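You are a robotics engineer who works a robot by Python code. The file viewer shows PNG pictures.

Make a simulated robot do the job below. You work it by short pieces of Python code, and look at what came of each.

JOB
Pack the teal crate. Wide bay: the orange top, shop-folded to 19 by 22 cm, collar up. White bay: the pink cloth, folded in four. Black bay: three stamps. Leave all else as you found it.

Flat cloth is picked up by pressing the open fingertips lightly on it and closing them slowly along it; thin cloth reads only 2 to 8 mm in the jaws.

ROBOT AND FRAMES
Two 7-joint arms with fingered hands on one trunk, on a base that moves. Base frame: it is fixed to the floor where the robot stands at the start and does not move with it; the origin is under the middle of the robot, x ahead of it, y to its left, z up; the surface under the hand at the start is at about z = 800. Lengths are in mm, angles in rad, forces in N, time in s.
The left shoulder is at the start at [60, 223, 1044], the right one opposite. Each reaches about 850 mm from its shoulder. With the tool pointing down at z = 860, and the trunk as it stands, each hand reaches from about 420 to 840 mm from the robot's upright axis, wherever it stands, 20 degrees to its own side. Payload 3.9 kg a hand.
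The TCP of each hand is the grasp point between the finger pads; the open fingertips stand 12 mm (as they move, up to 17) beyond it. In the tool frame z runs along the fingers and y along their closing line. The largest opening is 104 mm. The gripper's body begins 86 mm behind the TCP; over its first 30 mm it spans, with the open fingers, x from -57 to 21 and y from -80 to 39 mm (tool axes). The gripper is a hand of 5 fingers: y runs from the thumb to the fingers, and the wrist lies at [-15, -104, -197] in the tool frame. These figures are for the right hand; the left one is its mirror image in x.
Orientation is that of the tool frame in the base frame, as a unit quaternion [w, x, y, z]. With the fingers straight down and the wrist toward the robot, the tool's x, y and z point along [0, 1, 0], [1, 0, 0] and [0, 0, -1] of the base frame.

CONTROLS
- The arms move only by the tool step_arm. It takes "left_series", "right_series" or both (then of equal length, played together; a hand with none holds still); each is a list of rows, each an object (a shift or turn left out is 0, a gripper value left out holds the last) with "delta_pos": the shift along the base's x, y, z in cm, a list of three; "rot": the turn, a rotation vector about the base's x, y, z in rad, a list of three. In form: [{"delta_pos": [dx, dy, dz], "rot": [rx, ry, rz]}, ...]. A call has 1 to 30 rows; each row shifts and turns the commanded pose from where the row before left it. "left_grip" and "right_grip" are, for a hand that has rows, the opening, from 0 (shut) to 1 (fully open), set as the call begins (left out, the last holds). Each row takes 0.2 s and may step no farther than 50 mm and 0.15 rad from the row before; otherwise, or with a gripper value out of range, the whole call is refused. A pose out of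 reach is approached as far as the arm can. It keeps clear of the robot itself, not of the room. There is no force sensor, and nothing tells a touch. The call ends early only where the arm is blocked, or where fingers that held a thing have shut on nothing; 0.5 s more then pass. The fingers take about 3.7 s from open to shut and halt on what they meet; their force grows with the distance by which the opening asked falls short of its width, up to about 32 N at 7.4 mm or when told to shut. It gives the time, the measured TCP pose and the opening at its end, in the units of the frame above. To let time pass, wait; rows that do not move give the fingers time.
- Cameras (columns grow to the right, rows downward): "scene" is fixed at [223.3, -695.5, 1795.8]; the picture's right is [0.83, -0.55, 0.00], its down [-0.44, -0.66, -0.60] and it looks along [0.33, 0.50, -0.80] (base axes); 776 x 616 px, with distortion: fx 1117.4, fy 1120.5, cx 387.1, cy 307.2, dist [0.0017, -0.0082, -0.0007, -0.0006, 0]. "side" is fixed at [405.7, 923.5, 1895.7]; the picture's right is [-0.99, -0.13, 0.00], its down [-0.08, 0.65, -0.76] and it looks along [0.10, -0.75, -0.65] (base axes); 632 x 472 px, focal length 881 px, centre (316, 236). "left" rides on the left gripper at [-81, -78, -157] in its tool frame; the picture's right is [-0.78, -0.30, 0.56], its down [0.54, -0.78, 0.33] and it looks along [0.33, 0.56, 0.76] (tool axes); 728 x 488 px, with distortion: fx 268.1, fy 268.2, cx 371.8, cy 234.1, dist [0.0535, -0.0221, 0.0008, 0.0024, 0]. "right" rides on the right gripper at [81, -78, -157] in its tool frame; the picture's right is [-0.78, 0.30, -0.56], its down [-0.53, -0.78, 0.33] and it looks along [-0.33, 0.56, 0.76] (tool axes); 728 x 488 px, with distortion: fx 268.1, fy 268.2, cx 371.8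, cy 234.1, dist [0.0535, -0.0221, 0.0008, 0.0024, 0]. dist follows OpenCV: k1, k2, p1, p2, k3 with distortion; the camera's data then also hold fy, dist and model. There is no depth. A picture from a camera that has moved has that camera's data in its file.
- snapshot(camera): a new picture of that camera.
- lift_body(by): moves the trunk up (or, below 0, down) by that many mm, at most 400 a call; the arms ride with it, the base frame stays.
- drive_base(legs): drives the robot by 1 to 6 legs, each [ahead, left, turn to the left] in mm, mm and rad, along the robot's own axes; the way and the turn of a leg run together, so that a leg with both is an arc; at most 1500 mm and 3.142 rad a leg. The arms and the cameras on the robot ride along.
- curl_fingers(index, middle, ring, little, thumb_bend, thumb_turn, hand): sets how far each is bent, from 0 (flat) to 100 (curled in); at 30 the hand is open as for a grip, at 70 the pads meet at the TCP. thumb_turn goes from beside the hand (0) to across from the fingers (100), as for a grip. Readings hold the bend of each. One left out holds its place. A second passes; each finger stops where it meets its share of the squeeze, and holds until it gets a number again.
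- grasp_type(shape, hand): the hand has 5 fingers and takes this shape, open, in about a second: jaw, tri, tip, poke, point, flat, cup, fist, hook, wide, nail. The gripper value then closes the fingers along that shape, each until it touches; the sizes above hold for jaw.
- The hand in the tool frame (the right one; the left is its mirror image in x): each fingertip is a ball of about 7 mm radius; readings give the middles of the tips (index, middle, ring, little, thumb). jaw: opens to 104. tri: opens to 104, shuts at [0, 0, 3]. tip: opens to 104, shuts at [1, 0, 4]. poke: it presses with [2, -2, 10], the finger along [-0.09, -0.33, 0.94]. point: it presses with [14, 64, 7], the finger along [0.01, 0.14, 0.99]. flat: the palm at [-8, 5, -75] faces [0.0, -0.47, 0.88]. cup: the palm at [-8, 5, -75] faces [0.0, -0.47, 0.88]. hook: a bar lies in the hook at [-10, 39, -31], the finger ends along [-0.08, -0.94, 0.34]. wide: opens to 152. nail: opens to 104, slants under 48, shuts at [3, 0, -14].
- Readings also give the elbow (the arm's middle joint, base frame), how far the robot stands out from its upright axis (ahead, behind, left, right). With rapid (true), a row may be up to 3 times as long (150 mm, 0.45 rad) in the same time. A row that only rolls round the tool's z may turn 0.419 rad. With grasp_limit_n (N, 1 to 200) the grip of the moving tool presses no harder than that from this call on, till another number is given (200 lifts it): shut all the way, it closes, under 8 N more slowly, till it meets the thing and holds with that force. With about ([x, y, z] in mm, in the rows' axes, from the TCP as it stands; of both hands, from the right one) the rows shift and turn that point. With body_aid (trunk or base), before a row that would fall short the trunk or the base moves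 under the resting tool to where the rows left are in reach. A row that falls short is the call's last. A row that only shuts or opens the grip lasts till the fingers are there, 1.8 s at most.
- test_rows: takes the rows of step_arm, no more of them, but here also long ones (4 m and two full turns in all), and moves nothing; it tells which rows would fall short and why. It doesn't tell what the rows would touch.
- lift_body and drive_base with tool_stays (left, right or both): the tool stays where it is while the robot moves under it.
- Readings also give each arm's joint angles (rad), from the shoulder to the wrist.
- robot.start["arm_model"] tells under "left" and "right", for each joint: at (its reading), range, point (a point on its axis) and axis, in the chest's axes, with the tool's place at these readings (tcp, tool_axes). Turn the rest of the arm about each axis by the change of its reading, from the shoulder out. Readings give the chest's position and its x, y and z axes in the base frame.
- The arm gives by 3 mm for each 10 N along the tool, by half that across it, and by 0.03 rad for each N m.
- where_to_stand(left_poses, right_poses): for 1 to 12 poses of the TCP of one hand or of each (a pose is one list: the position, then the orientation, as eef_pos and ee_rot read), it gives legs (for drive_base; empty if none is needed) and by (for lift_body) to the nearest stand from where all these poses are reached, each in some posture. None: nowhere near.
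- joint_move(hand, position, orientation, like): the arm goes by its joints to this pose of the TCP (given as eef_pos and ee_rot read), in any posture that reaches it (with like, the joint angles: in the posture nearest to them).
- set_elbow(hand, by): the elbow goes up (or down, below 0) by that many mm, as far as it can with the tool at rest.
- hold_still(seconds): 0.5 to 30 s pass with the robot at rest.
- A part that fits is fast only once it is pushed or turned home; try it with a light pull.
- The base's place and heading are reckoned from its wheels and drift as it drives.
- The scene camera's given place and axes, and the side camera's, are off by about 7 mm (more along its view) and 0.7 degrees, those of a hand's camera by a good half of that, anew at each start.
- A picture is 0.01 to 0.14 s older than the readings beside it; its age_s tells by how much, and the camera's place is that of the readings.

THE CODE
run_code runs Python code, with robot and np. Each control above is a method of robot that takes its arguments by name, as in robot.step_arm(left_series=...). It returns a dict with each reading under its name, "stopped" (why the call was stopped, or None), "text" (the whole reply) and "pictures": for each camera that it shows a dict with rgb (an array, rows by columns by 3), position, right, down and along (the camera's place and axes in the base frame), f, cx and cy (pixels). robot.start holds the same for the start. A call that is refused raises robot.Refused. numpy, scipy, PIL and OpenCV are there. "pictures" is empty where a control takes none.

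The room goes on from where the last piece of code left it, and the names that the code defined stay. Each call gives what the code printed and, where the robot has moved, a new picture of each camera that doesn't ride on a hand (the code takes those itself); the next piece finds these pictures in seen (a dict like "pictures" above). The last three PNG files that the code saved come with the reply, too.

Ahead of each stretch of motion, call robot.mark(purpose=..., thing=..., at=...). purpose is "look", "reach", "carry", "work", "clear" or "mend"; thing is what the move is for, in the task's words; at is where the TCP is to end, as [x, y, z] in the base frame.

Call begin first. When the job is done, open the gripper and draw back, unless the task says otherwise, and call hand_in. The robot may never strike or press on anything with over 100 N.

Request:
begin()

```text
The code runs in /workdir/runs/start0.
time: 0.0
left_eef_pos: [473.6, 51.4, 937.3]
left_ee_rot: [-0.001, 0.707, 0.707, -0.001]
left_grip_width: 103.6
left_shape: jaw
left_bend: [30.0, 30.0, 30.0, 30.0, 30.0, 97.0]
left_fingertips: [[-5.6, 58.1, 3.5], [11.3, 58.8, 3.5], [27.8, 59.4, -0.6], [42.9, 57.3, -18.6], [0.3, -58.9, 2.2]]
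left_joint angles: [1.888, 0.513, -1.41, 2.07, 1.141, -1.689, 1.494]
left_elbow: [352.0, 367.0, 1089.0]
right_eef_pos: [413.9, -362.6, 1011.0]
right_ee_rot: [-0.001, 0.707, 0.707, 0.0]
right_grip_width: 103.6
right_shape: jaw
right_bend: [30.0, 30.0, 30.0, 30.0, 30.0, 97.0]
right_fingertips: [[6.5, 58.3, 3.0], [-10.5, 58.7, 4.3], [-27.5, 59.3, -0.3], [-43.0, 57.2, -19.2], [-0.5, -59.3, 2.6]]
right_joint angles: [0.408, 1.895, 0.178, 2.15, 1.689, -1.199, 0.654]
right_elbow: [55.0, -532.0, 1154.0]
trunk travel left (down, up): [-169.0, 222.0]
robot x, y, heading: [-1.6, -1.3, -0.004]
stands out: [550.0, 430.0, 430.0, 610.0]
chest position: [22.2, -1.4, 1050.3]
chest axes: [[0.9843, 0.0003, -0.1768], [0.0, 1.0, 0.0014], [0.1768, -0.0013, 0.9842]]
at 0 s; pictures: scene, side
```

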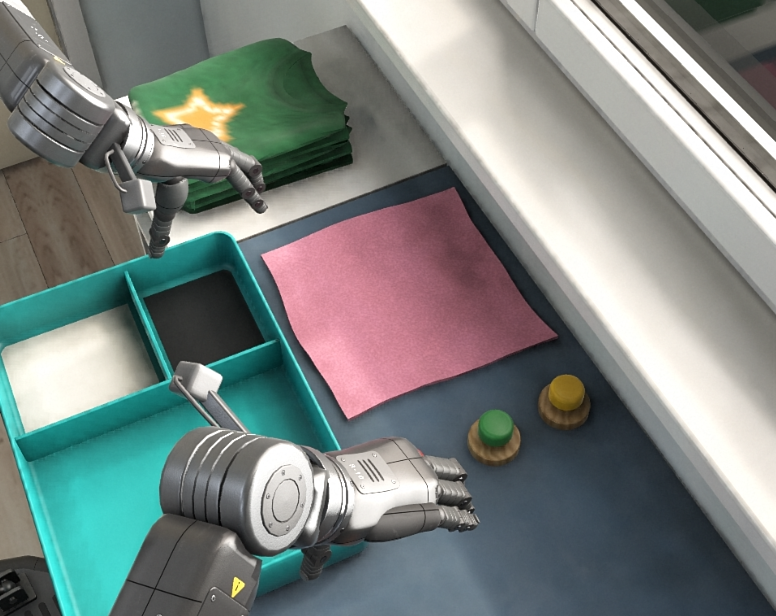

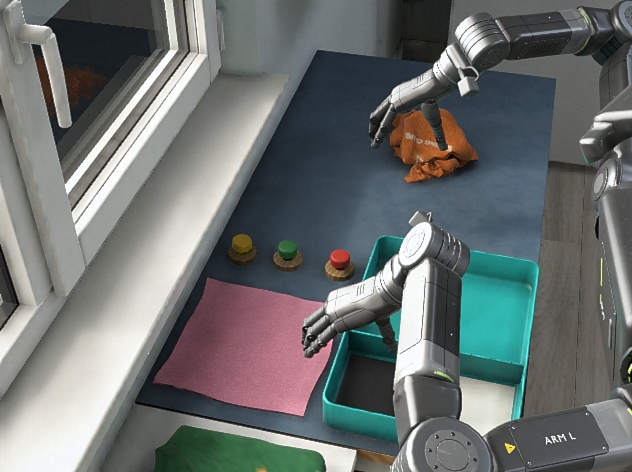

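```python
import numpy as np, cv2
from PIL import Image
print(robot.start.keys())
print(robot.start['arm_model'])
for c in ['scene','side','left','right']:
    r=robot.snapshot(camera=c)
    p=r['pictures'][c]
    print(c,{k:v for k,v in p.items() if k!='rgb'})
    if c in('left','right'):
        Image.fromarray(p['rgb']).resize((1456,976),Image.LANCZOS).save(c+'.png')
    elif c=='side':
        Image.fromarray(p['rgb']).resize((1264,944),Image.LANCZOS).save(c+'.png')
print(r.keys())
print([m for m in dir(robot) if not m.startswith('_')])
```

```text
dict_keys(['stopped', 'text', 'time', 'left_eef_pos', 'left_ee_rot', 'left_grip_width', 'left_shape', 'left_bend', 'left_fingertips', 'left_joint angles', 'left_elbow', 'right_eef_pos', 'right_ee_rot', 'right_grip_width', 'right_shape', 'right_bend', 'right_fingertips', 'right_joint angles', 'right_elbow', 'trunk travel left (down, up)', 'robot x, y, heading', 'stands out', 'chest position', 'chest axes', 'pictures', 'arm_model'])
{'left': {'at': [1.88897, 0.51348, -1.40953, 2.07014, 1.14057, -1.68965, 1.49487], 'range': [[-1.15192, 2.96706], [-0.40143, 2.56563], [-2.56563, 2.56563], [0.03491, 2.51327], [-2.86234, 2.86234], [-2.00713, 2.00713], [-3.00197, 3.00197]], 'point': [[38.7, 155.0, 0.3], [38.7, 224.5, 0.2], [120.0, 272.8, 27.0], [317.9, 368.2, 95.7], [332.8, 272.9, 116.7], [325.3, 69.3, 145.1], [365.7, 69.2, 107.7]], 'axis': [[-0.0002, -1.0, 0.0013], [-0.314, 0.0013, 0.9494], [-0.8271, -0.4914, -0.2729], [0.3848, -0.1411, -0.9122], [0.0363, 0.9898, -0.1378], [-0.6778, -0.0769, -0.7312], [-0.7335, 0.0017, 0.6797]], 'slides': [False, False, False, False, False, False, False], 'tcp': [463.0, 53.9, -30.6], 'tool_axes': [[0.0005, 1.0, -0.0019], [0.9843, -0.0001, 0.1767], [0.1767, -0.002, -0.9843]]}, 'right': {'at': [0.40788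, 1.89578, 0.1782, 2.15112, 1.69035, -1.19956, 0.65432], 'range': [[-1.15192, 2.96706], [-0.40143, 2.56563], [-2.56563, 2.56563], [0.03491, 2.51327], [-2.86234, 2.86234], [-2.00713, 2.00713], [-3.00197, 3.00197]], 'point': [[38.6, -152.1, 0.7], [38.6, -221.6, 0.8], [26.1, -314.7, 29.7], [13.7, -530.8, 108.1], [95.1, -491.1, 147.5], [253.3, -374.5, 208.1], [293.6, -374.6, 170.7]], 'axis': [[-0.0002, -1.0, 0.0013], [-0.9175, -0.0003, -0.3977], [-0.1272, -0.9472, 0.2943], [-0.5334, 0.3155, 0.7848], [0.7691, 0.5671, 0.2948], [0.4132, -0.793, 0.4477], [0.7334, -0.0016, -0.6798]], 'slides': [False, False, False, False, False, False, False], 'tcp': [390.9, -359.9, 32.4], 'tool_axes': [[0.0007, 1.0, -0.0016], [0.9843, -0.0004, 0.1767], [0.1767, -0.0017, -0.9843]]}}
scene {'position': array([ 223.3, -695.5, 1795.8]), 'right': array([ 0.8328, -0.5536,  0.    ]), 'down': array([-0.4411, -0.6635, -0.6044]), 'along': array([ 0.3346,  0.5033, -0.7967]), 'f': 1117.4, 'cx': 387.1, 'cy': 307.2, 'fy': 1120.5, 'dist': array([ 0.0017, -0.0082, -0.0007, -0.0006,  0.    ]), 'model': 'radial', 'age_s': 0.093}
side {'position': array([ 405.7,  923.5, 1895.7]), 'right': array([-0.9918, -0.1278,  0.    ]), 'down': array([-0.0832,  0.6456, -0.7592]), 'along': array([ 0.097 , -0.7529, -0.6509]), 'f': 880.8, 'cx': 316.0, 'cy': 236.0, 'age_s': 0.077}
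left {'position': array([ 396.6,  -29.9, 1095. ]), 'right': array([-0.2979, -0.7758, -0.5563]), 'down': array([-0.7764,  0.5359, -0.3317]), 'along': array([ 0.5555,  0.3331, -0.762 ]), 'f': 268.1, 'cx': 371.8, 'cy': 234.1, 'fy': 268.2, 'dist': array([ 0.0535, -0.0221,  0.0008,  0.0024,  0.    ]), 'model': 'radial', 'age_s': 0.046}
right {'position': array([ 337.3, -281.3, 1168.7]), 'right': array([ 0.2954, -0.7767,  0.5563]), 'down': array([-0.7783, -0.5333, -0.3315]), 'along': array([ 0.5542, -0.335 , -0.762 ]), 'f': 268.1, 'cx': 371.8, 'cy': 234.1, 'fy': 268.2, 'dist': array([ 0.0535, -0.0221,  0.0008,  0.0024,  0.    ]), 'model': 'radial', 'age_s': 0.04}
dict_keys(['stopped', 'text', 'taken', 'pictures'])
['Refused', 'start']
at 0 s; pictures: side.png, left.png, right.png
```

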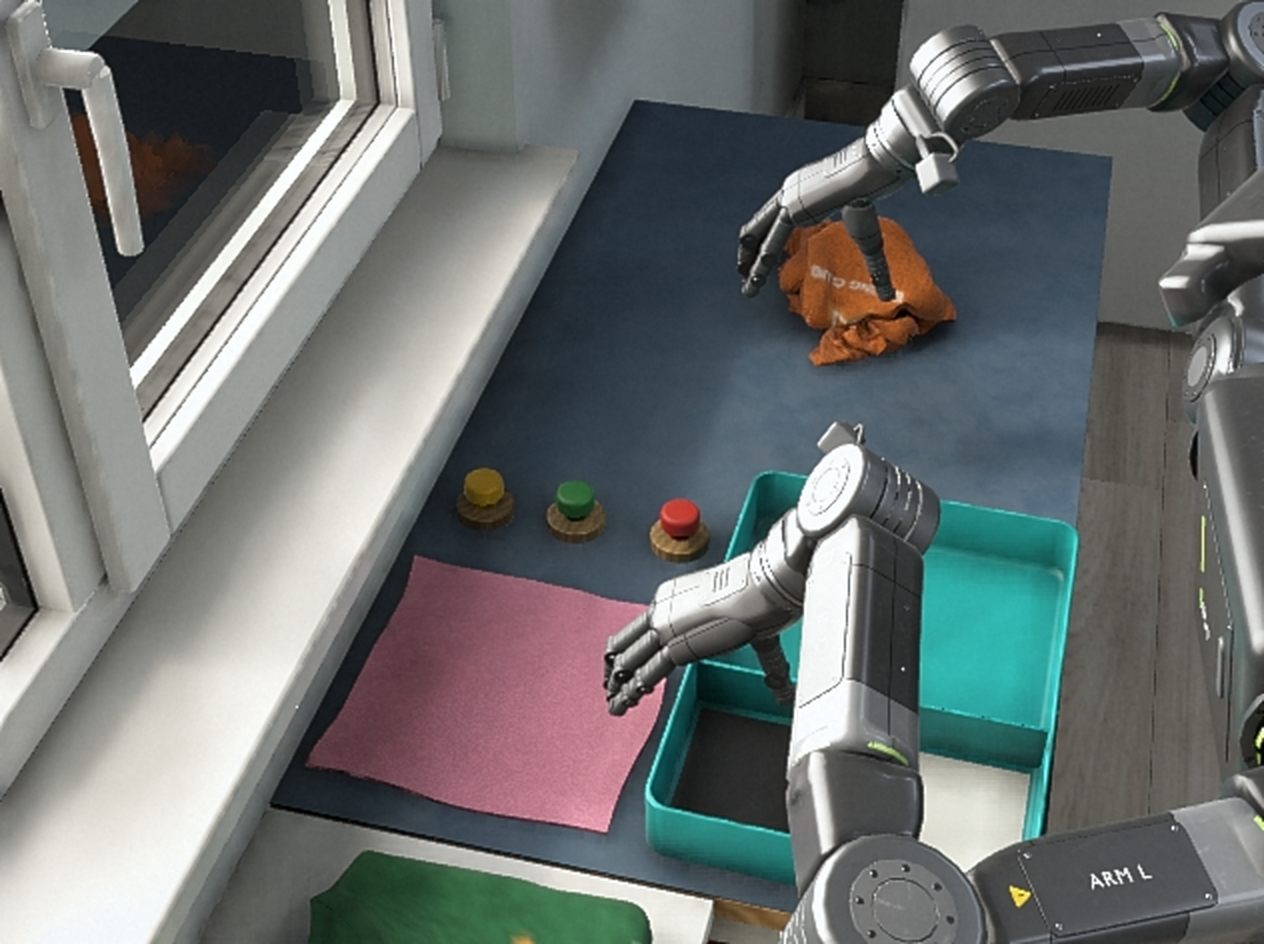

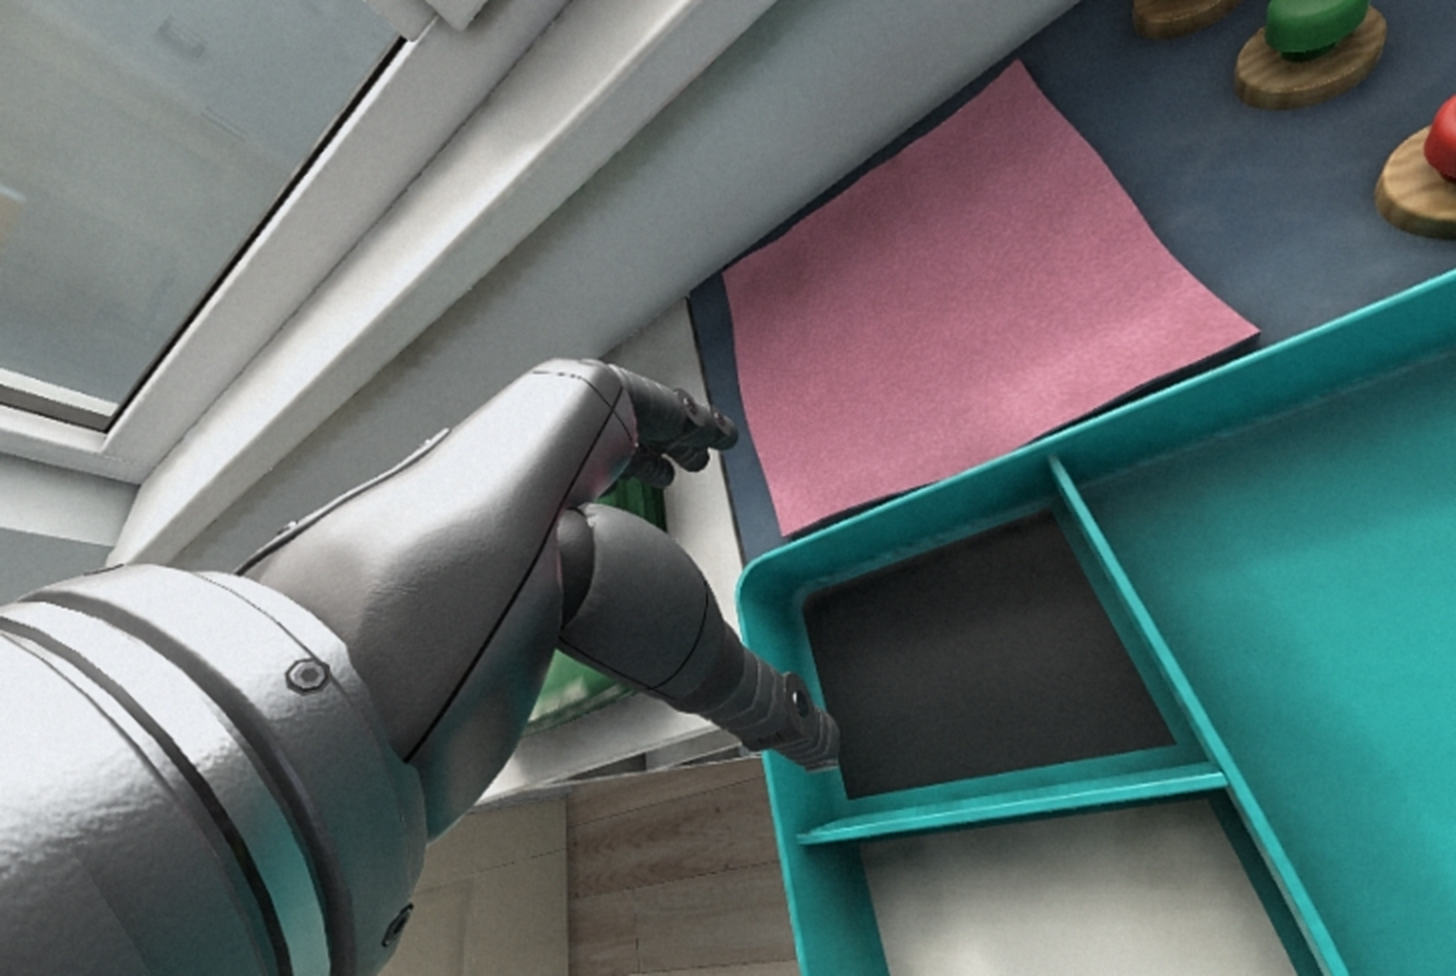

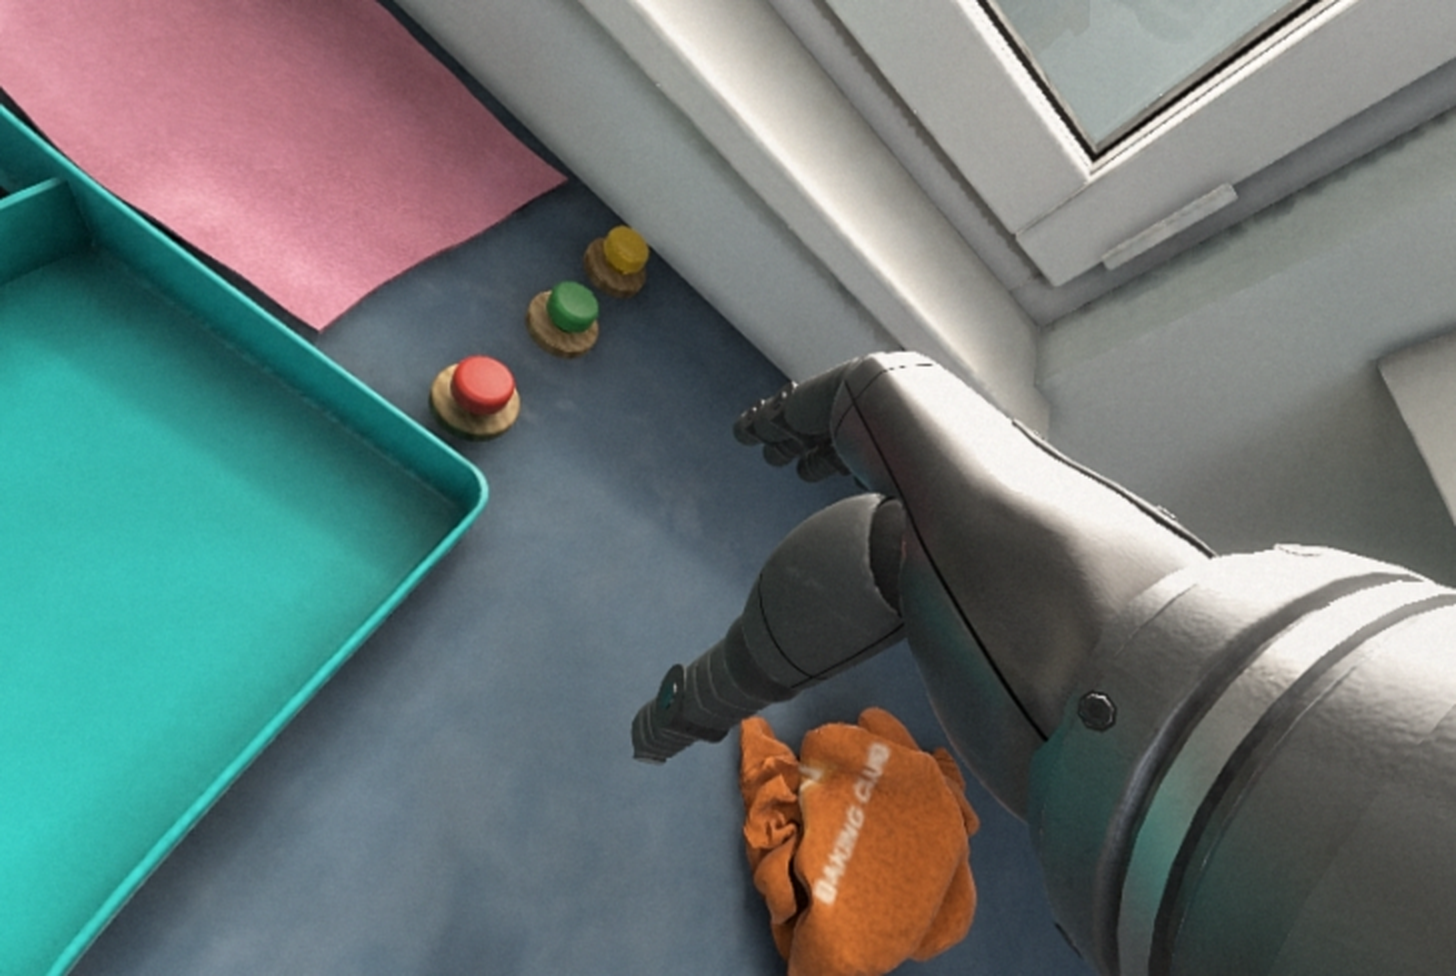

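```python
from scipy.spatial.transform import Rotation as Rot
from PIL import ImageDraw
def snap(c):
    return robot.snapshot(camera=c)['pictures'][c]
def Kd(p):
    K=np.array([[p['f'],0,p['cx']],[0,p.get('fy',p['f']),p['cy']],[0,0,1.]])
    d=np.array(p.get('dist',np.zeros(5)),float)
    return K,d
def Rc(p):
    R=np.array([p['right'],p['down'],p['along']],float)
    u,s,v=np.linalg.svd(R); return u@v
def ray(p,uv):
    K,d=Kd(p)
    n=cv2.undistortPointsIter(np.array(uv,float).reshape(-1,1,2),K,d,None,None,(3,50,1e-9)).reshape(-1,2)
    v=np.c_[n,np.ones(len(n))]@Rc(p)
    return v/np.linalg.norm(v,axis=1,keepdims=True)
def onz(p,uv,z):
    v=ray(p,uv); o=np.array(p['position'],float)
    return (o+v*((z-o[2])/v[:,2])[:,None]).squeeze()
def proj(p,P):
    K,d=Kd(p)
    X=(np.array(P,float).reshape(-1,3)-p['position'])@Rc(p).T
    x=X[:,0]/X[:,2]; y=X[:,1]/X[:,2]; r2=x*x+y*y
    rad=1+d[0]*r2+d[1]*r2*r2+d[4]*r2**3
    xd=x*rad+2*d[2]*x*y+d[3]*(r2+2*x*x); yd=y*rad+d[2]*(r2+2*y*y)+2*d[3]*x*y
    uv=np.c_[K[0,0]*xd+K[0,2],K[1,1]*yd+K[1,2]]
    uv[(X[:,2]<=0)|(r2>3.3)]=-1000
    return uv.squeeze()
def tri(obs):
    A=np.zeros((3,3));b=np.zeros(3);L=[]
    for p,uv in obs:
        v=ray(p,uv)[0];o=np.array(p['position'],float);M=np.eye(3)-np.outer(v,v)
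        A+=M;b+=M@o;L.append((M,o))
    X=np.linalg.solve(A,b)
    return X.round(1),[round(float(np.linalg.norm(M@(X-o))),1) for M,o in L]
def ortho(p,xr,yr,z,s=1.5,grid=50,name=None):
    # picture: up=+x, left=+y
    H=int((xr[1]-xr[0])*s);W=int((yr[1]-yr[0])*s)
    xs=xr[1]-(np.arange(H)+.5)/s; ys=yr[1]-(np.arange(W)+.5)/s
    X,Y=np.meshgrid(xs,ys,indexing='ij')
    uv=proj(p,np.c_[X.ravel(),Y.ravel(),np.full(X.size,z)]).reshape(H,W,2).astype(np.float32)
    im=cv2.remap(p['rgb'],uv[...,0],uv[...,1],cv2.INTER_CUBIC)
    I=Image.fromarray(im)
    if grid:
        D=ImageDraw.Draw(I,'RGBA')
        for x in range(int(np.ceil(xr[0]/grid))*grid,int(xr[1])+1,grid):
            r=(xr[1]-x)*s;D.line([(0,r),(W,r)],fill=(255,255,255,60));D.text((2,r),str(x),fill=(255,255,0,255))
        for y in range(int(np.ceil(yr[0]/grid))*grid,int(yr[1])+1,grid):
            c=(yr[1]-y)*s;D.line([(c,0),(c,H)],fill=(255,255,255,60));D.text((c+2,2),str(y),fill=(255,255,0,255))
    if name:I.save(name)
    return I
def crop(p,box,k,name=None):
    I=Image.fromarray(p['rgb']).crop(box);I=I.resize((int(I.width*k),int(I.height*k)),Image.BICUBIC)
    if name:I.save(name)
    return I
P0={c:snap(c) for c in ['scene','side','left','right']}
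# pink corners
S,D_,L,R_=P0['scene'],P0['side'],P0['left'],P0['right']
print('far-right',tri([(S,(557,337)),(D_,(207.5,278.5)),(L,(509,30)),(R_,(285,90))]))
print('far-left',tri([(S,(455,187)),(D_,(153.5,382.5)),(L,(361.5,136))]))
print('near-left',tri([(S,(262,256)),(D_,(303.5,415)),(L,(391,268))]))
print('near-right',tri([(S,(348,418)),(L,(630,165.5)),(R_,(160,165))]))
print('yellow',tri([(S,(567,386)),(D_,(242,241)),(R_,(313,122))]))
print('green',tri([(S,(496,422)),(D_,(287.5,246)),(R_,(287,150))]))
print('red',tri([(D_,(340,256)),(R_,(242,190))]))
ortho(D_,(100,900),(-1100,400),800,s=1.0,name='a.png')
ortho(S,(100,900),(-600,500),800,s=1.2,name='b.png')
ortho(R_,(100,900),(-900,200),800,s=1.2,name='c.png')
```

```text
far-right (array([ 758.2, -197. ,  803.4]), [16.0, 10.6, 2.2, 10.1])
far-left (array([795.7,  43.3, 801.6]), [15.1, 14.5, 6.2])
near-left (array([547. ,  81.1, 803.3]), [16.0, 13.4, 7.8])
near-right (array([ 518.1, -156.4,  797.4]), [12.2, 5.2, 11.3])
yellow (array([ 707.1, -268. ,  836.5]), [17.6, 10.9, 12.8])
green (array([ 621.3, -262.4,  839. ]), [16.9, 10.5, 11.9])
red (array([ 513.4, -240. ,  848.4]), [1.0, 1.0])
at 0 s; pictures: a.png, b.png, c.png
```

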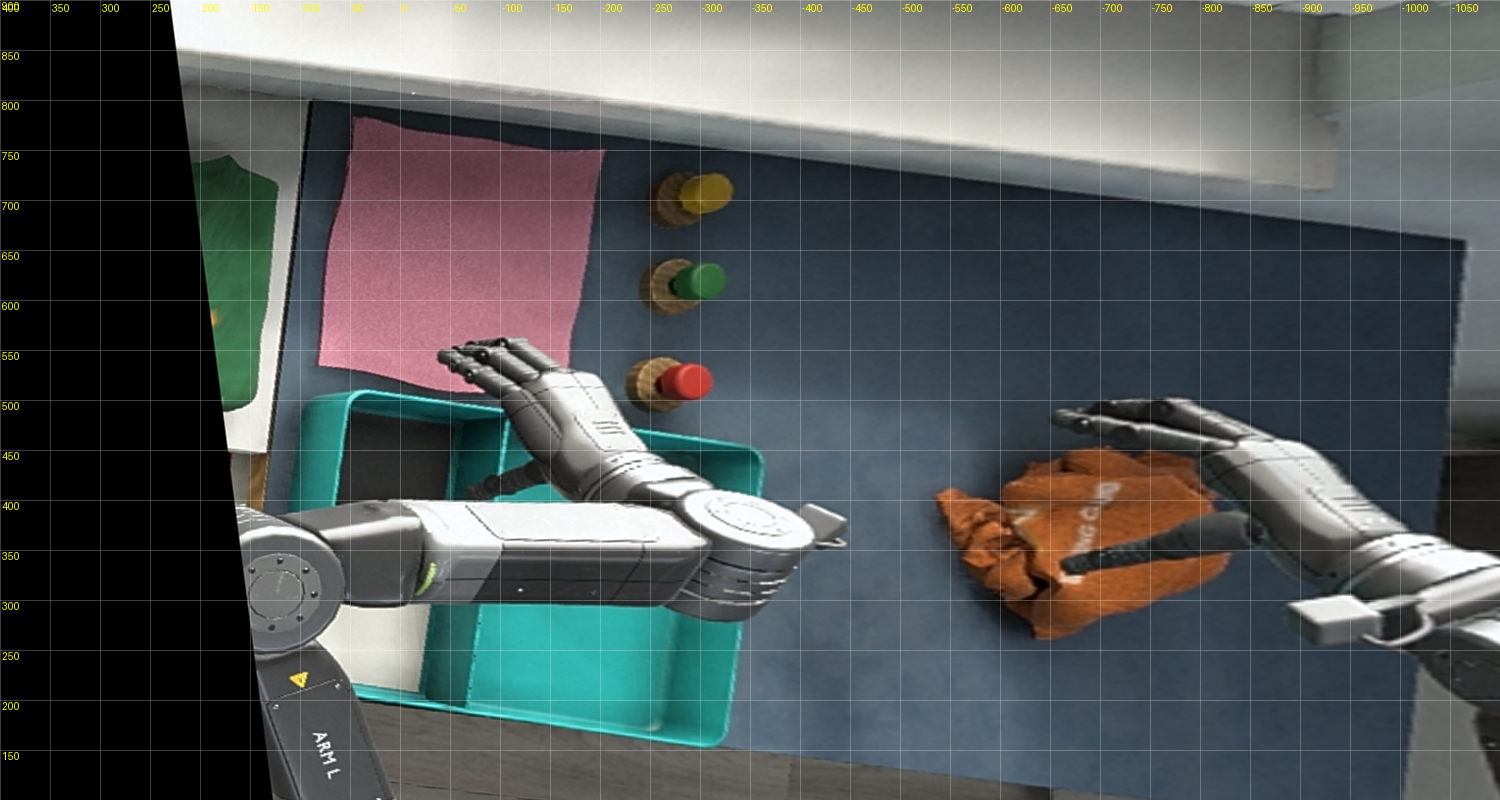

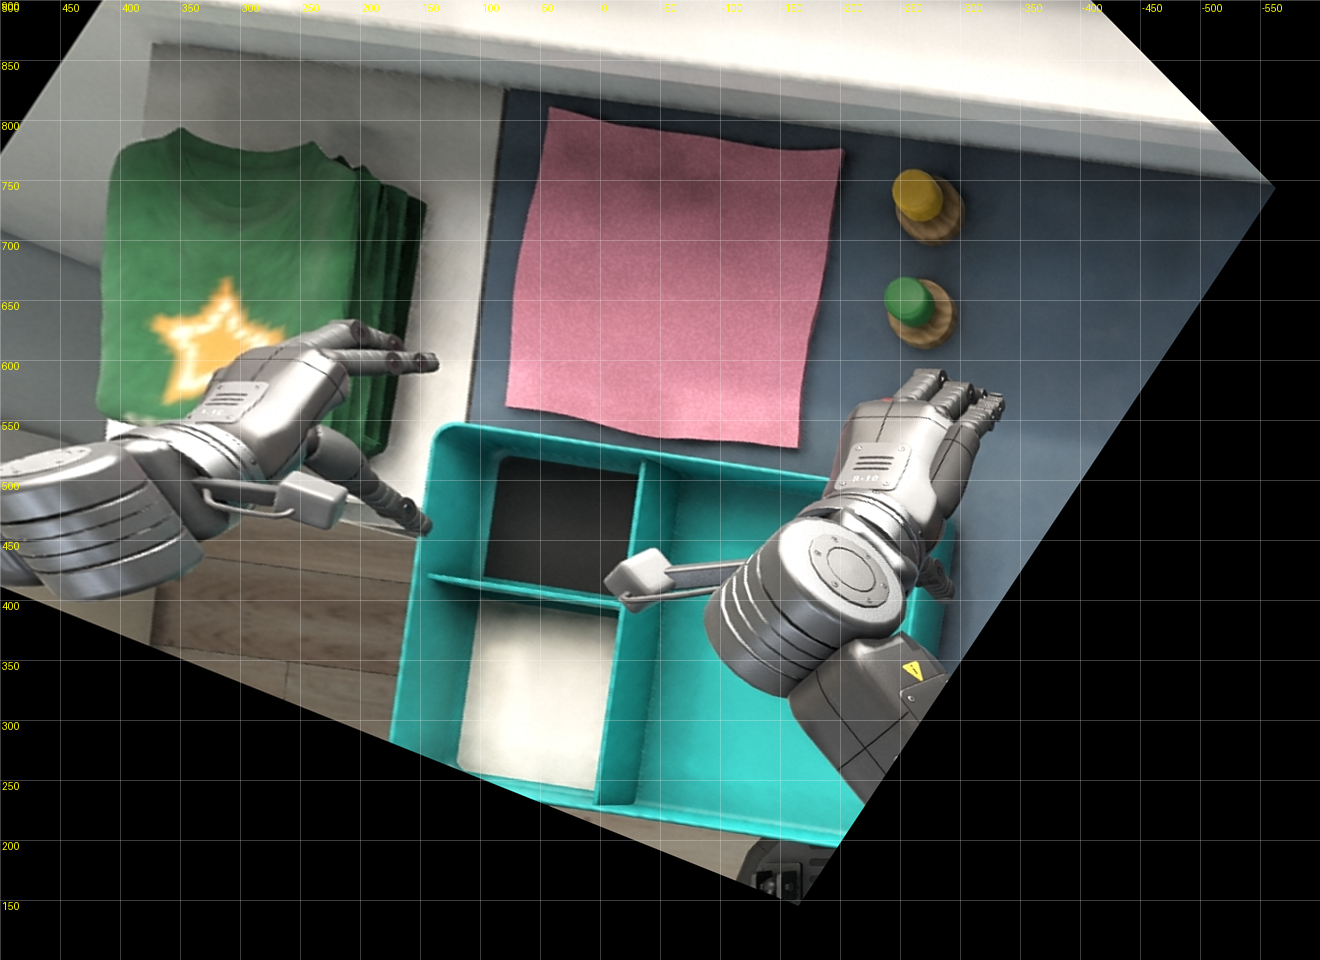

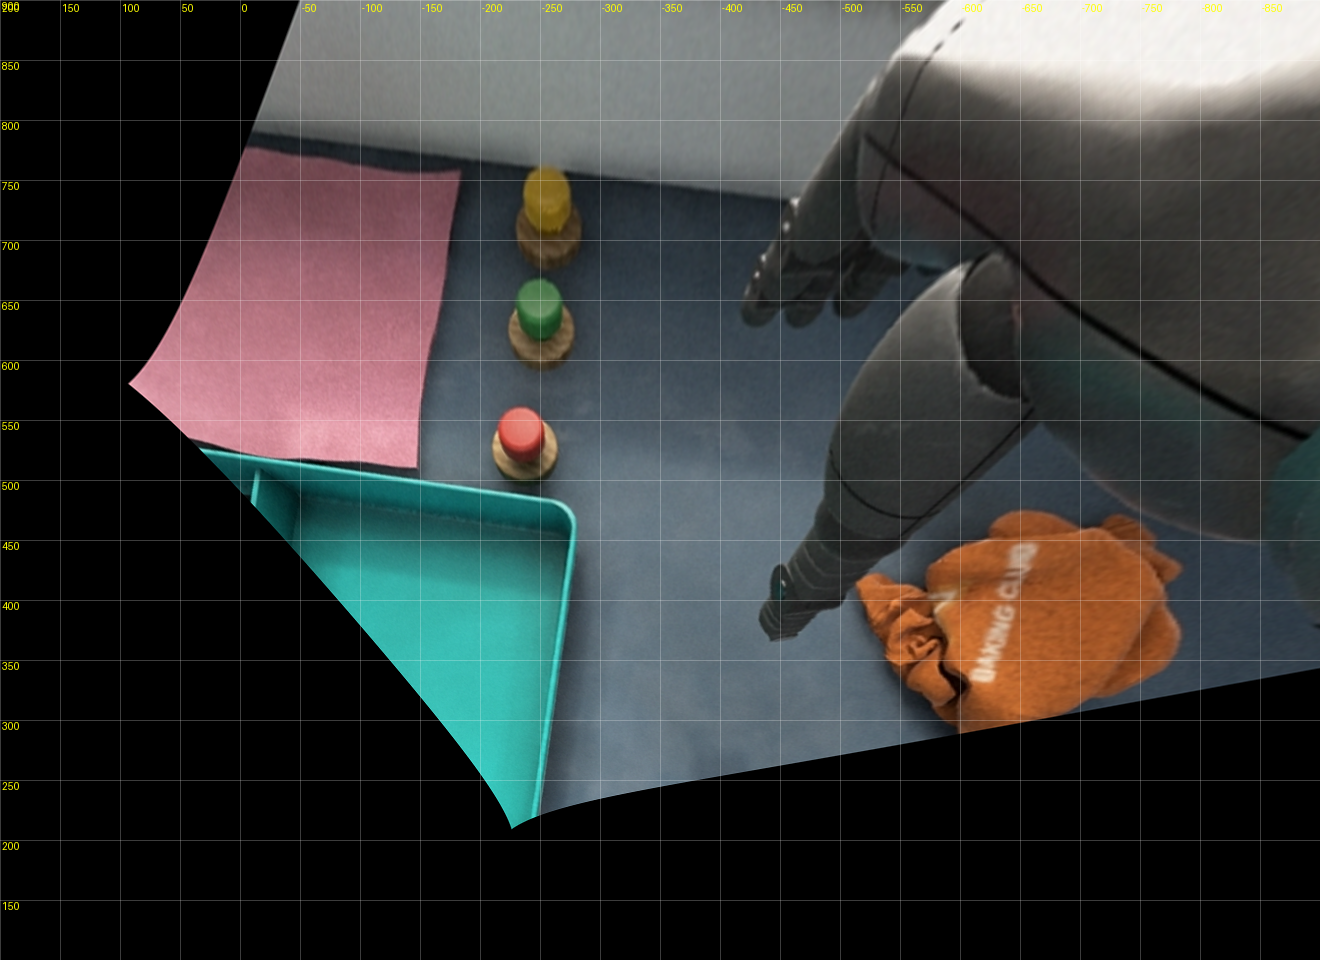

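```python
def RQ(q): return Rot.from_quat([q[1],q[2],q[3],q[0]])
def QR(R):
    q=R.as_quat(); return [float(q[3]),float(q[0]),float(q[1]),float(q[2])]
ST=dict(robot.start)
def tips(h,st=None):
    st=st or ST
    return np.array(st[h+'_eef_pos'])+RQ(st[h+'_ee_rot']).apply(np.array(st[h+'_fingertips']))
def tile(p,pts,half=25,k=8,marks=None):
    ims=[]
    for i,uv in enumerate(pts):
        u,v=int(round(uv[0])),int(round(uv[1]))
        I=Image.fromarray(p['rgb']).crop((u-half,v-half,u+half,v+half)).resize((2*half*k,2*half*k),Image.BICUBIC)
        D=ImageDraw.Draw(I,'RGBA')
        for t in range((u-half)//10*10+10,u+half,10):
            c=(t-(u-half)+.5)*k;D.line([(c,0),(c,I.height)],fill=(255,255,0,50));D.text((c+1,0),str(t),fill=(255,255,0,255))
        for t in range((v-half)//10*10+10,v+half,10):
            c=(t-(v-half)+.5)*k;D.line([(0,c),(I.width,c)],fill=(255,255,0,50));D.text((0,c+1),str(t),fill=(255,255,0,255))
        if marks is not None:
            for m,rad in marks:
                a,b=(m[0]-(u-half)+.5)*k,(m[1]-(v-half)+.5)*k
                D.ellipse([a-rad*k,b-rad*k,a+rad*k,b+rad*k],outline=(255,0,0,255))
        ims.append(I)
    return ims
def sheet(ims,cols,name):
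    w=max(i.width for i in ims);h=max(i.height for i in ims)
    rows=(len(ims)+cols-1)//cols
    I=Image.new('RGB',(w*cols,h*rows))
    for n,i in enumerate(ims):I.paste(i,(n%cols*w,n//cols*h))
    I.save(name)
def tipmarks(p,h,st=None):
    T=tips(h,st);uv=proj(p,T)
    dep=(T-p['position'])@p['along']
    return [(uv[i],7*p['f']/dep[i]) for i in range(5)]
ims=[]
for c,h in [('scene','left'),('scene','right'),('side','left'),('side','right'),('left','left'),('right','right')]:
    m=tipmarks(P0[c],h);print(c,h,[x[0].round(1).tolist() for x in m])
    ims+=tile(P0[c],[m[1][0],m[4][0]],marks=m,half=30,k=6)
sheet(ims,4,'a.png')
print(onz(D_,[(550,161),(595,167)],0))
```

```text
scene left [[239.5, 204.3], [232.2, 194.0], [224.7, 181.5], [214.1, 161.5], [134.6, 247.3]]
scene right [[411.6, 486.6], [424.3, 503.3], [437.6, 516.8], [448.2, 522.4], [287.5, 570.9]]
side left [[307.3, 339.9], [305.3, 348.3], [303.3, 354.9], [303.1, 354.4], [386.4, 349.7]]
side right [[371.5, 146.3], [372.0, 141.4], [372.6, 133.9], [374.9, 120.3], [438.9, 148.7]]
left left [[360.7, 221.1], [345.5, 231.4], [328.1, 239.6], [300.6, 244.3], [406.5, 375.7]]
right right [[382.1, 219.9], [396.5, 231.1], [414.7, 239.3], [443.6, 244.0], [337.0, 376.5]]
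[[ -109.69988474 -1798.62829322     0.        ]
 [ -269.42258678 -1781.66102589     0.        ]]
at 0 s; pictures: a.png
```

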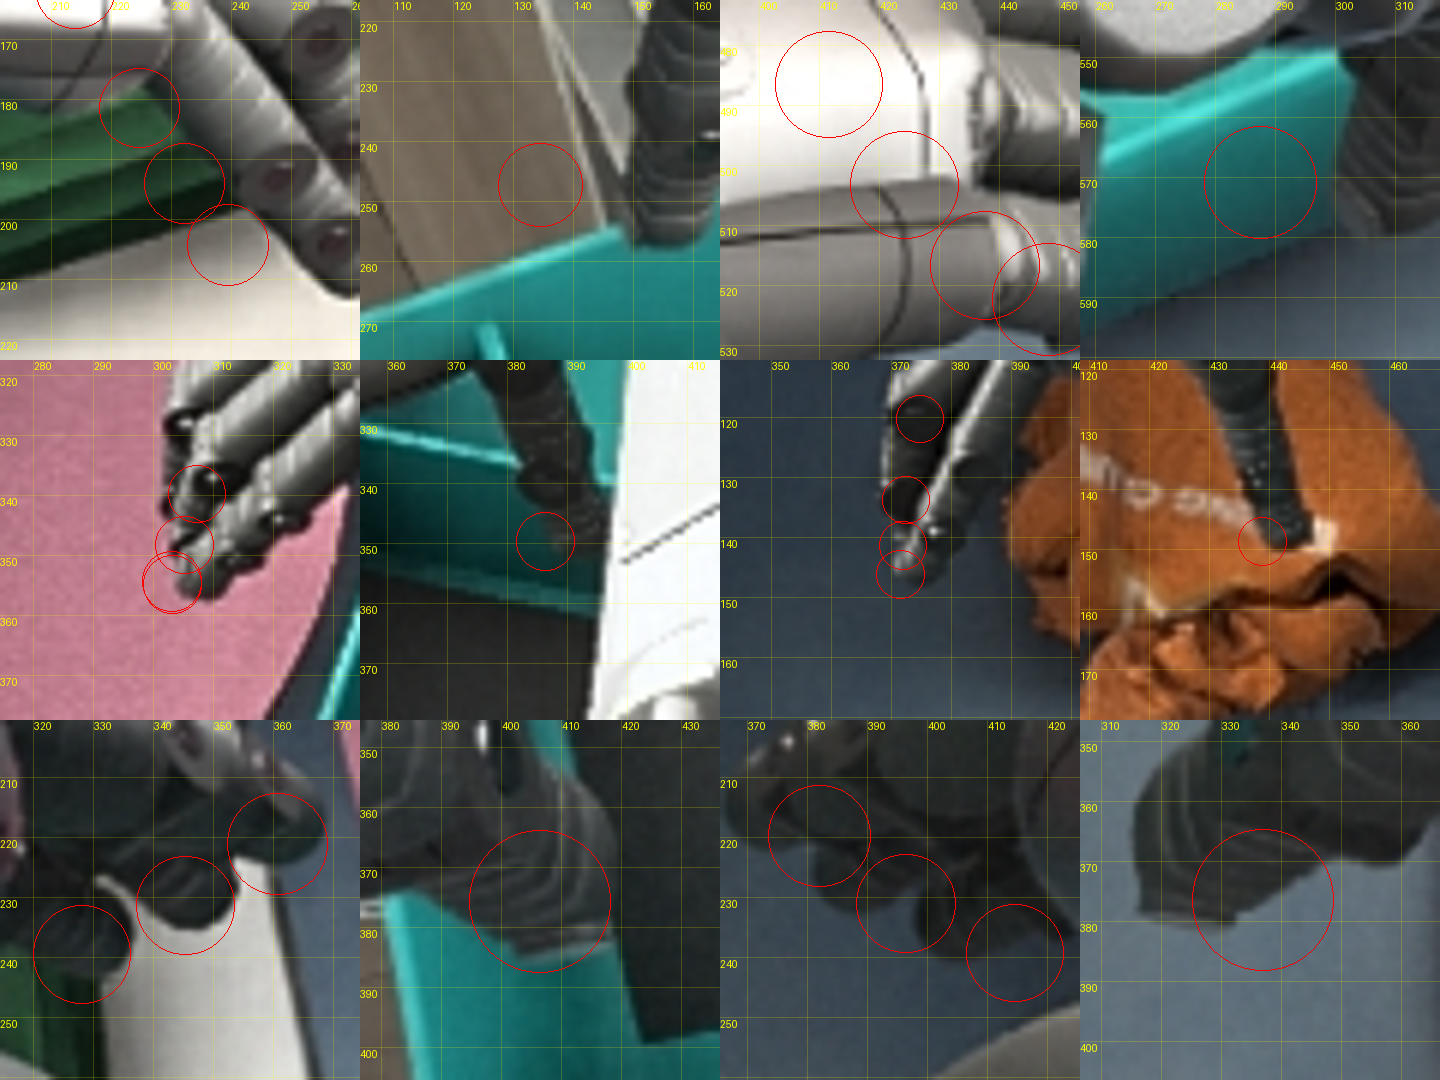

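```python
obs={
'pFR':{'scene':(557,337),'side':(207.5,278.5),'left':(509,30),'right':(285,90)},
'pFL':{'scene':(455,187),'side':(153.5,382.5),'left':(361.5,136)},
'pNL':{'scene':(262,256),'side':(303.5,415),'left':(391,268)},
'pNR':{'scene':(348,418),'left':(630,165.5),'right':(160,165)},
'yel':{'scene':(567,386),'side':(242,241),'right':(313,122)},
'grn':{'scene':(496,422),'side':(287.5,246),'right':(287,150)},
'red':{'side':(340,256),'right':(242,190)},
'divF':{'scene':(275,341),'side':(350,331),'left':(526,228),'right':(31,90)},
'divL':{'scene':(126,272),'left':(400,418)},
'divX':{'scene':(171,381),'left':(612,389)},
'divN':{'scene':(17,439),'side':(523,365)},
}
ims=[]
for k,o in obs.items():
    for c,uv in o.items():
        I=tile(P0[c],[uv],half=14,k=8,marks=[(uv,0.5)])[0]
        ImageDraw.Draw(I).text((5,205),k+' '+c,fill=(255,255,255));ims.append(I)
sheet(ims,7,'a.png')
```

```text
at 0 s; pictures: a.png
```

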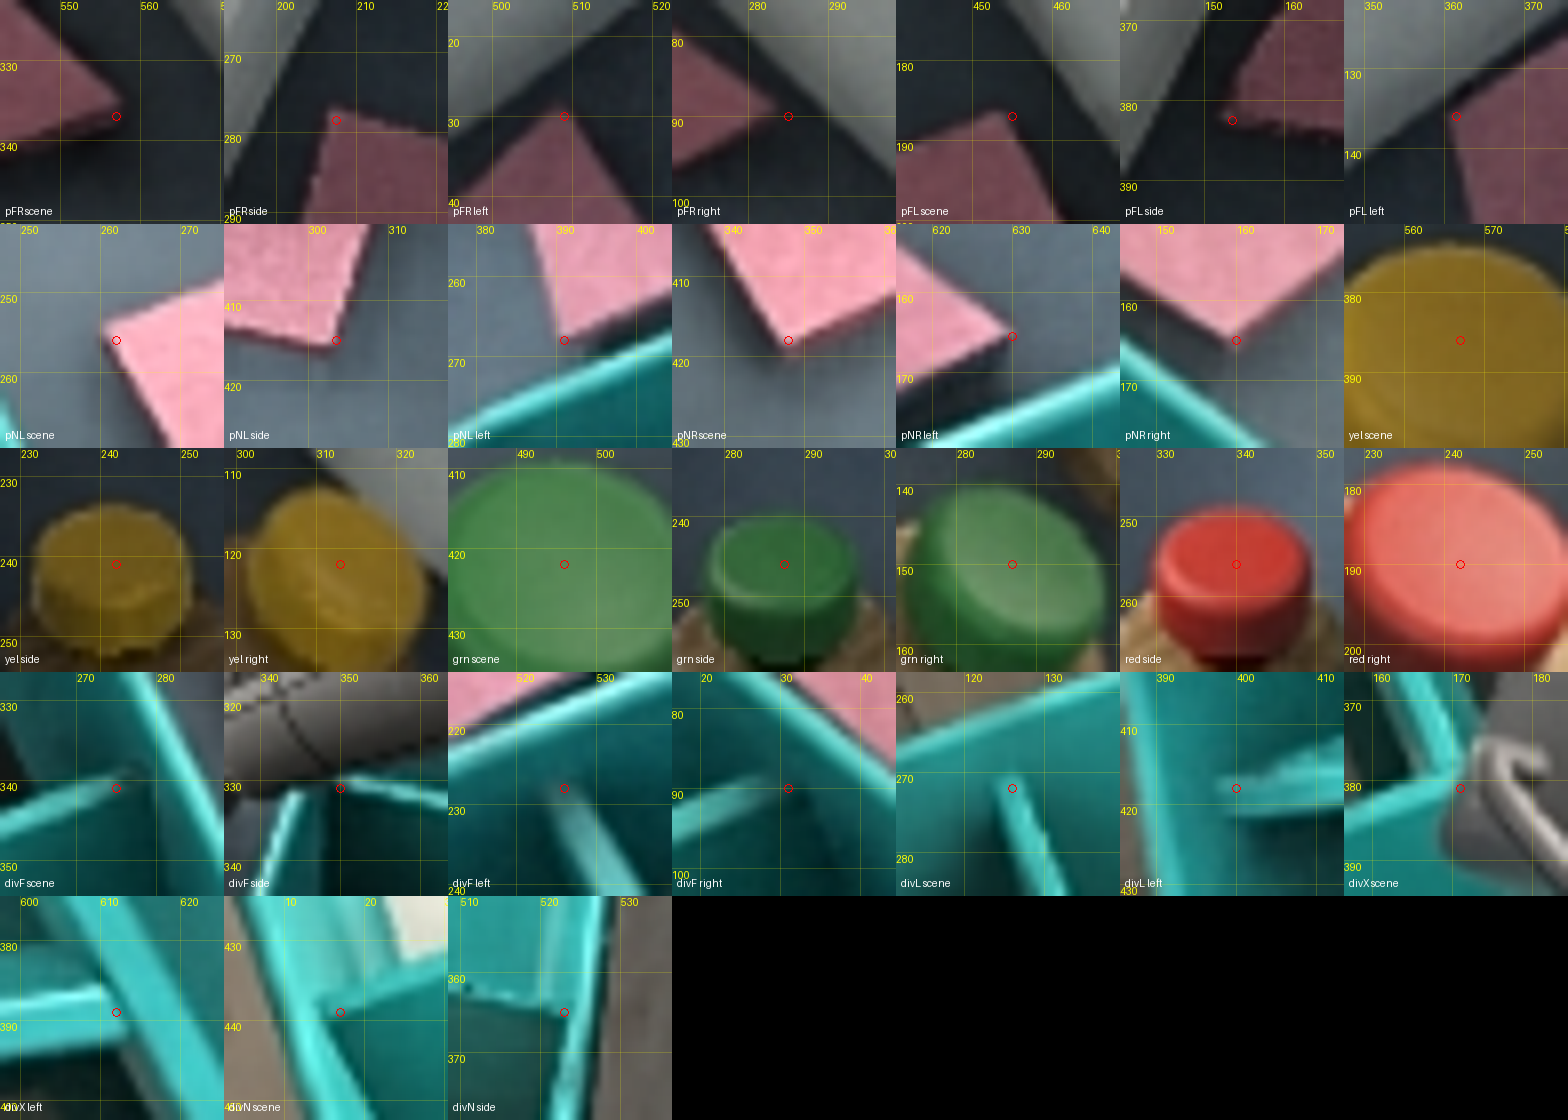

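```python
from scipy.optimize import least_squares
obs={
'pFR':{'scene':(558,335.5),'side':(206.7,277),'left':(508.3,28.7),'right':(284,89)},
'pFL':{'scene':(454,186),'side':(152.3,381.7),'left':(360.5,135.5)},
'pNL':{'scene':(260,254.3),'side':(303,416),'left':(390.3,269)},
'pNR':{'scene':(347.7,419),'left':(630.3,165),'right':(159.5,165.5)},
'yel':{'scene':(566,385.5),'side':(241.3,240),'right':(313.5,120.7)},
'grn':{'scene':(495.5,421.3),'side':(287,245.5),'right':(288,149)},
'red':{'side':(339.3,255.3),'right':(242,187.7)},
'divF':{'scene':(276,340),'side':(350,330),'left':(525,228),'right':(29,89)},
'divL':{'scene':(125,270.7),'left':(398,418.5)},
'divX':{'scene':(170,379),'left':(614,388)},
'divN':{'scene':(14,438.5),'side':(523,364.5)},
'shirtTip':{'side':(405,181),'right':(373,358.5)},
}
OB=[(k,c,P0[c],uv,(0.7 if k!='shirtTip' else 2)) for k,o in obs.items() for c,uv in o.items()]
FT=[('scene',P0['scene'],'left',0,ST,(260,205.5)),('scene',P0['scene'],'left',4,ST,(155.5,250)),('scene',P0['scene'],'right',4,ST,(310,572)),
('side',P0['side'],'right',0,ST,(373.5,143)),('side',P0['side'],'right',4,ST,(442,146)),
('left',P0['left'],'left',0,ST,(361,217)),('left',P0['left'],'left',1,ST,(345.5,227.5)),('left',P0['left'],'left',2,ST,(328,236)),('left',P0['left'],'left',4,ST,(407,372)),
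('right',P0['right'],'right',0,ST,(375,214.5)),('right',P0['right'],'right',1,ST,(389.5,225)),('right',P0['right'],'right',2,ST,(407,233)),('right',P0['right'],'right',4,ST,(326,369))]
CN=['scene','side','left','right']
def corr(p,x):
    R=Rc(p);q=dict(p)
    q['position']=np.array(p['position'],float)+x[:3]@R
    R2=Rot.from_rotvec(x[3:6]).as_matrix()@R
    q['right'],q['down'],q['along']=R2
    return q
def BA(OB,FT,zpri={}):
    names=sorted({o[0] for o in OB})
    X0=np.array([tri([(o[2],o[3]) for o in OB if o[0]==n])[0] for n in names])
    def res(x):
        cal={c:x[6*i:6*i+6] for i,c in enumerate(CN)};dz=x[24];X=x[25:].reshape(-1,3);r=[]
        for k,c,p,uv,s in OB: r+=list((proj(corr(p,cal[c]),X[names.index(k)])-uv)/s)
        for c,p,h,i,st,uv in FT:
            T=tips(h,st)[i]+RQ(st[h+'_ee_rot']).apply([0,0,dz])
            r+=list((proj(corr(p,cal[c]),T)-uv)/1.5)
        for c in CN:
            f=1 if c in('scene','side') else .55
            r+=list(cal[c]/(f*np.array([5,5,9,.01,.01,.01])))
        r.append(dz/3)
        for n,(z,s) in zpri.items(): r.append((X[names.index(n)][2]-z)/s)
        return np.array(r)
    o=least_squares(res,np.r_[np.zeros(25),X0.ravel()],x_scale='jac',loss='soft_l1',f_scale=2)
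    return {c:o.x[6*i:6*i+6] for i,c in enumerate(CN)},o.x[24],dict(zip(names,o.x[25:].reshape(-1,3).round(1))),o
CAL,dz,PT,o=BA(OB,FT)
np.set_printoptions(precision=3,suppress=True,linewidth=160)
print(CAL,dz);[print(k,v) for k,v in PT.items()];print(o.fun.round(1))
```

```text
{'scene': array([-3.294, -0.063, -0.815, -0.   ,  0.014, -0.007]), 'side': array([-3.023, -0.988,  0.393,  0.004,  0.003, -0.008]), 'left': array([-0.141,  2.566, -0.142,  0.003, -0.003,  0.001]), 'right': array([ 5.219,  4.513, -0.302, -0.   , -0.003, -0.003])} 0.7755589516671535
divF [486.2 -55.  848. ]
divL [394.4 118.9 846.9]
divN [211.4 -13.8 847.5]
divX [370.7 -36.8 847.3]
grn [ 619.6 -258.5  838.3]
pFL [791.4  51.7 803.4]
pFR [ 756.1 -193.2  803.7]
pNL [542.9  91.1 803. ]
pNR [ 508.2 -155.5  804.2]
red [ 523.  -244.   837.5]
shirtTip [ 416.1 -524.6  800.8]
yel [ 704.9 -263.9  837. ]
[ 0.1 -0.4  0.6  1.2 -0.1 -0.5  0.3  0.3  0.1  0.2 -0.2 -0.6 -0.2  0.7 -0.3 -0.1 -0.   0.2  0.3 -0.4 -0.1  0.6 -0.1 -0.3 -0.2 -0.3 -0.3  0.3 -0.   0.5  0.8
 -0.6  0.1  0.2 -0.1 -0.2 -0.3 -0.2 -0.4 -0.3 -0.2  0.2  1.  -1.4 -0.8 -0.3  0.8  1.5 -0.   0.1  0.4  0.1 -0.1  0.2 -0.3  0.   0.  -0.2  0.  -0.   0.   0.
  0.1  0.1  0.1 -0.1 -1.   0.6 -0.6  0.1  0.  -0.1  1.2  0.1  0.6 -0.7 -0.3  0.3 -0.1  0.2 -0.  -0.  -0.5 -1.4 -0.4  0.2 -0.3  0.7  0.2  0.8  0.8 -0.3 -0.7
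 -0.  -0.1 -0.   1.4 -0.7 -0.6 -0.2  0.   0.4  0.3 -0.8 -0.1  0.9 -0.   0.6 -0.6  0.1  1.9  1.6 -0.1 -0.  -0.5 -0.6  0.3]
at 0 s; pictures: none, as the robot has not moved
```

```python
def shot(c):
    raw=snap(c); p=corr(raw,CAL[c]); p['raw']=raw; return p
C0={c:corr(P0[c],CAL[c]) for c in CN}
S,D_,L,R_=[C0[c] for c in CN]
print('table',onz(D_,[(317.5,50),(555.5,78),(135.5,402),(523,415)],800))
ims=[ortho(p,(150,600),(-350,200),853,s=1.3) for p in (S,D_,L,R_)]
sheet(ims,2,'a.png')
a=crop(D_,(370,90,500,200),6);b=crop(R_,(350,330,510,488),5)
sheet([a,b],2,'b.png')
ims=[ortho(p,(450,900),(100,500),900,s=1.5) for p in (S,D_)]
sheet(ims,2,'c.png')
```

```text
table [[  661.855 -1045.398   800.   ]
 [   79.429  -973.235   800.   ]
 [  807.49     92.674   800.   ]
 [  207.683    46.659   800.   ]]
at 0 s; pictures: a.png, b.png, c.png
```

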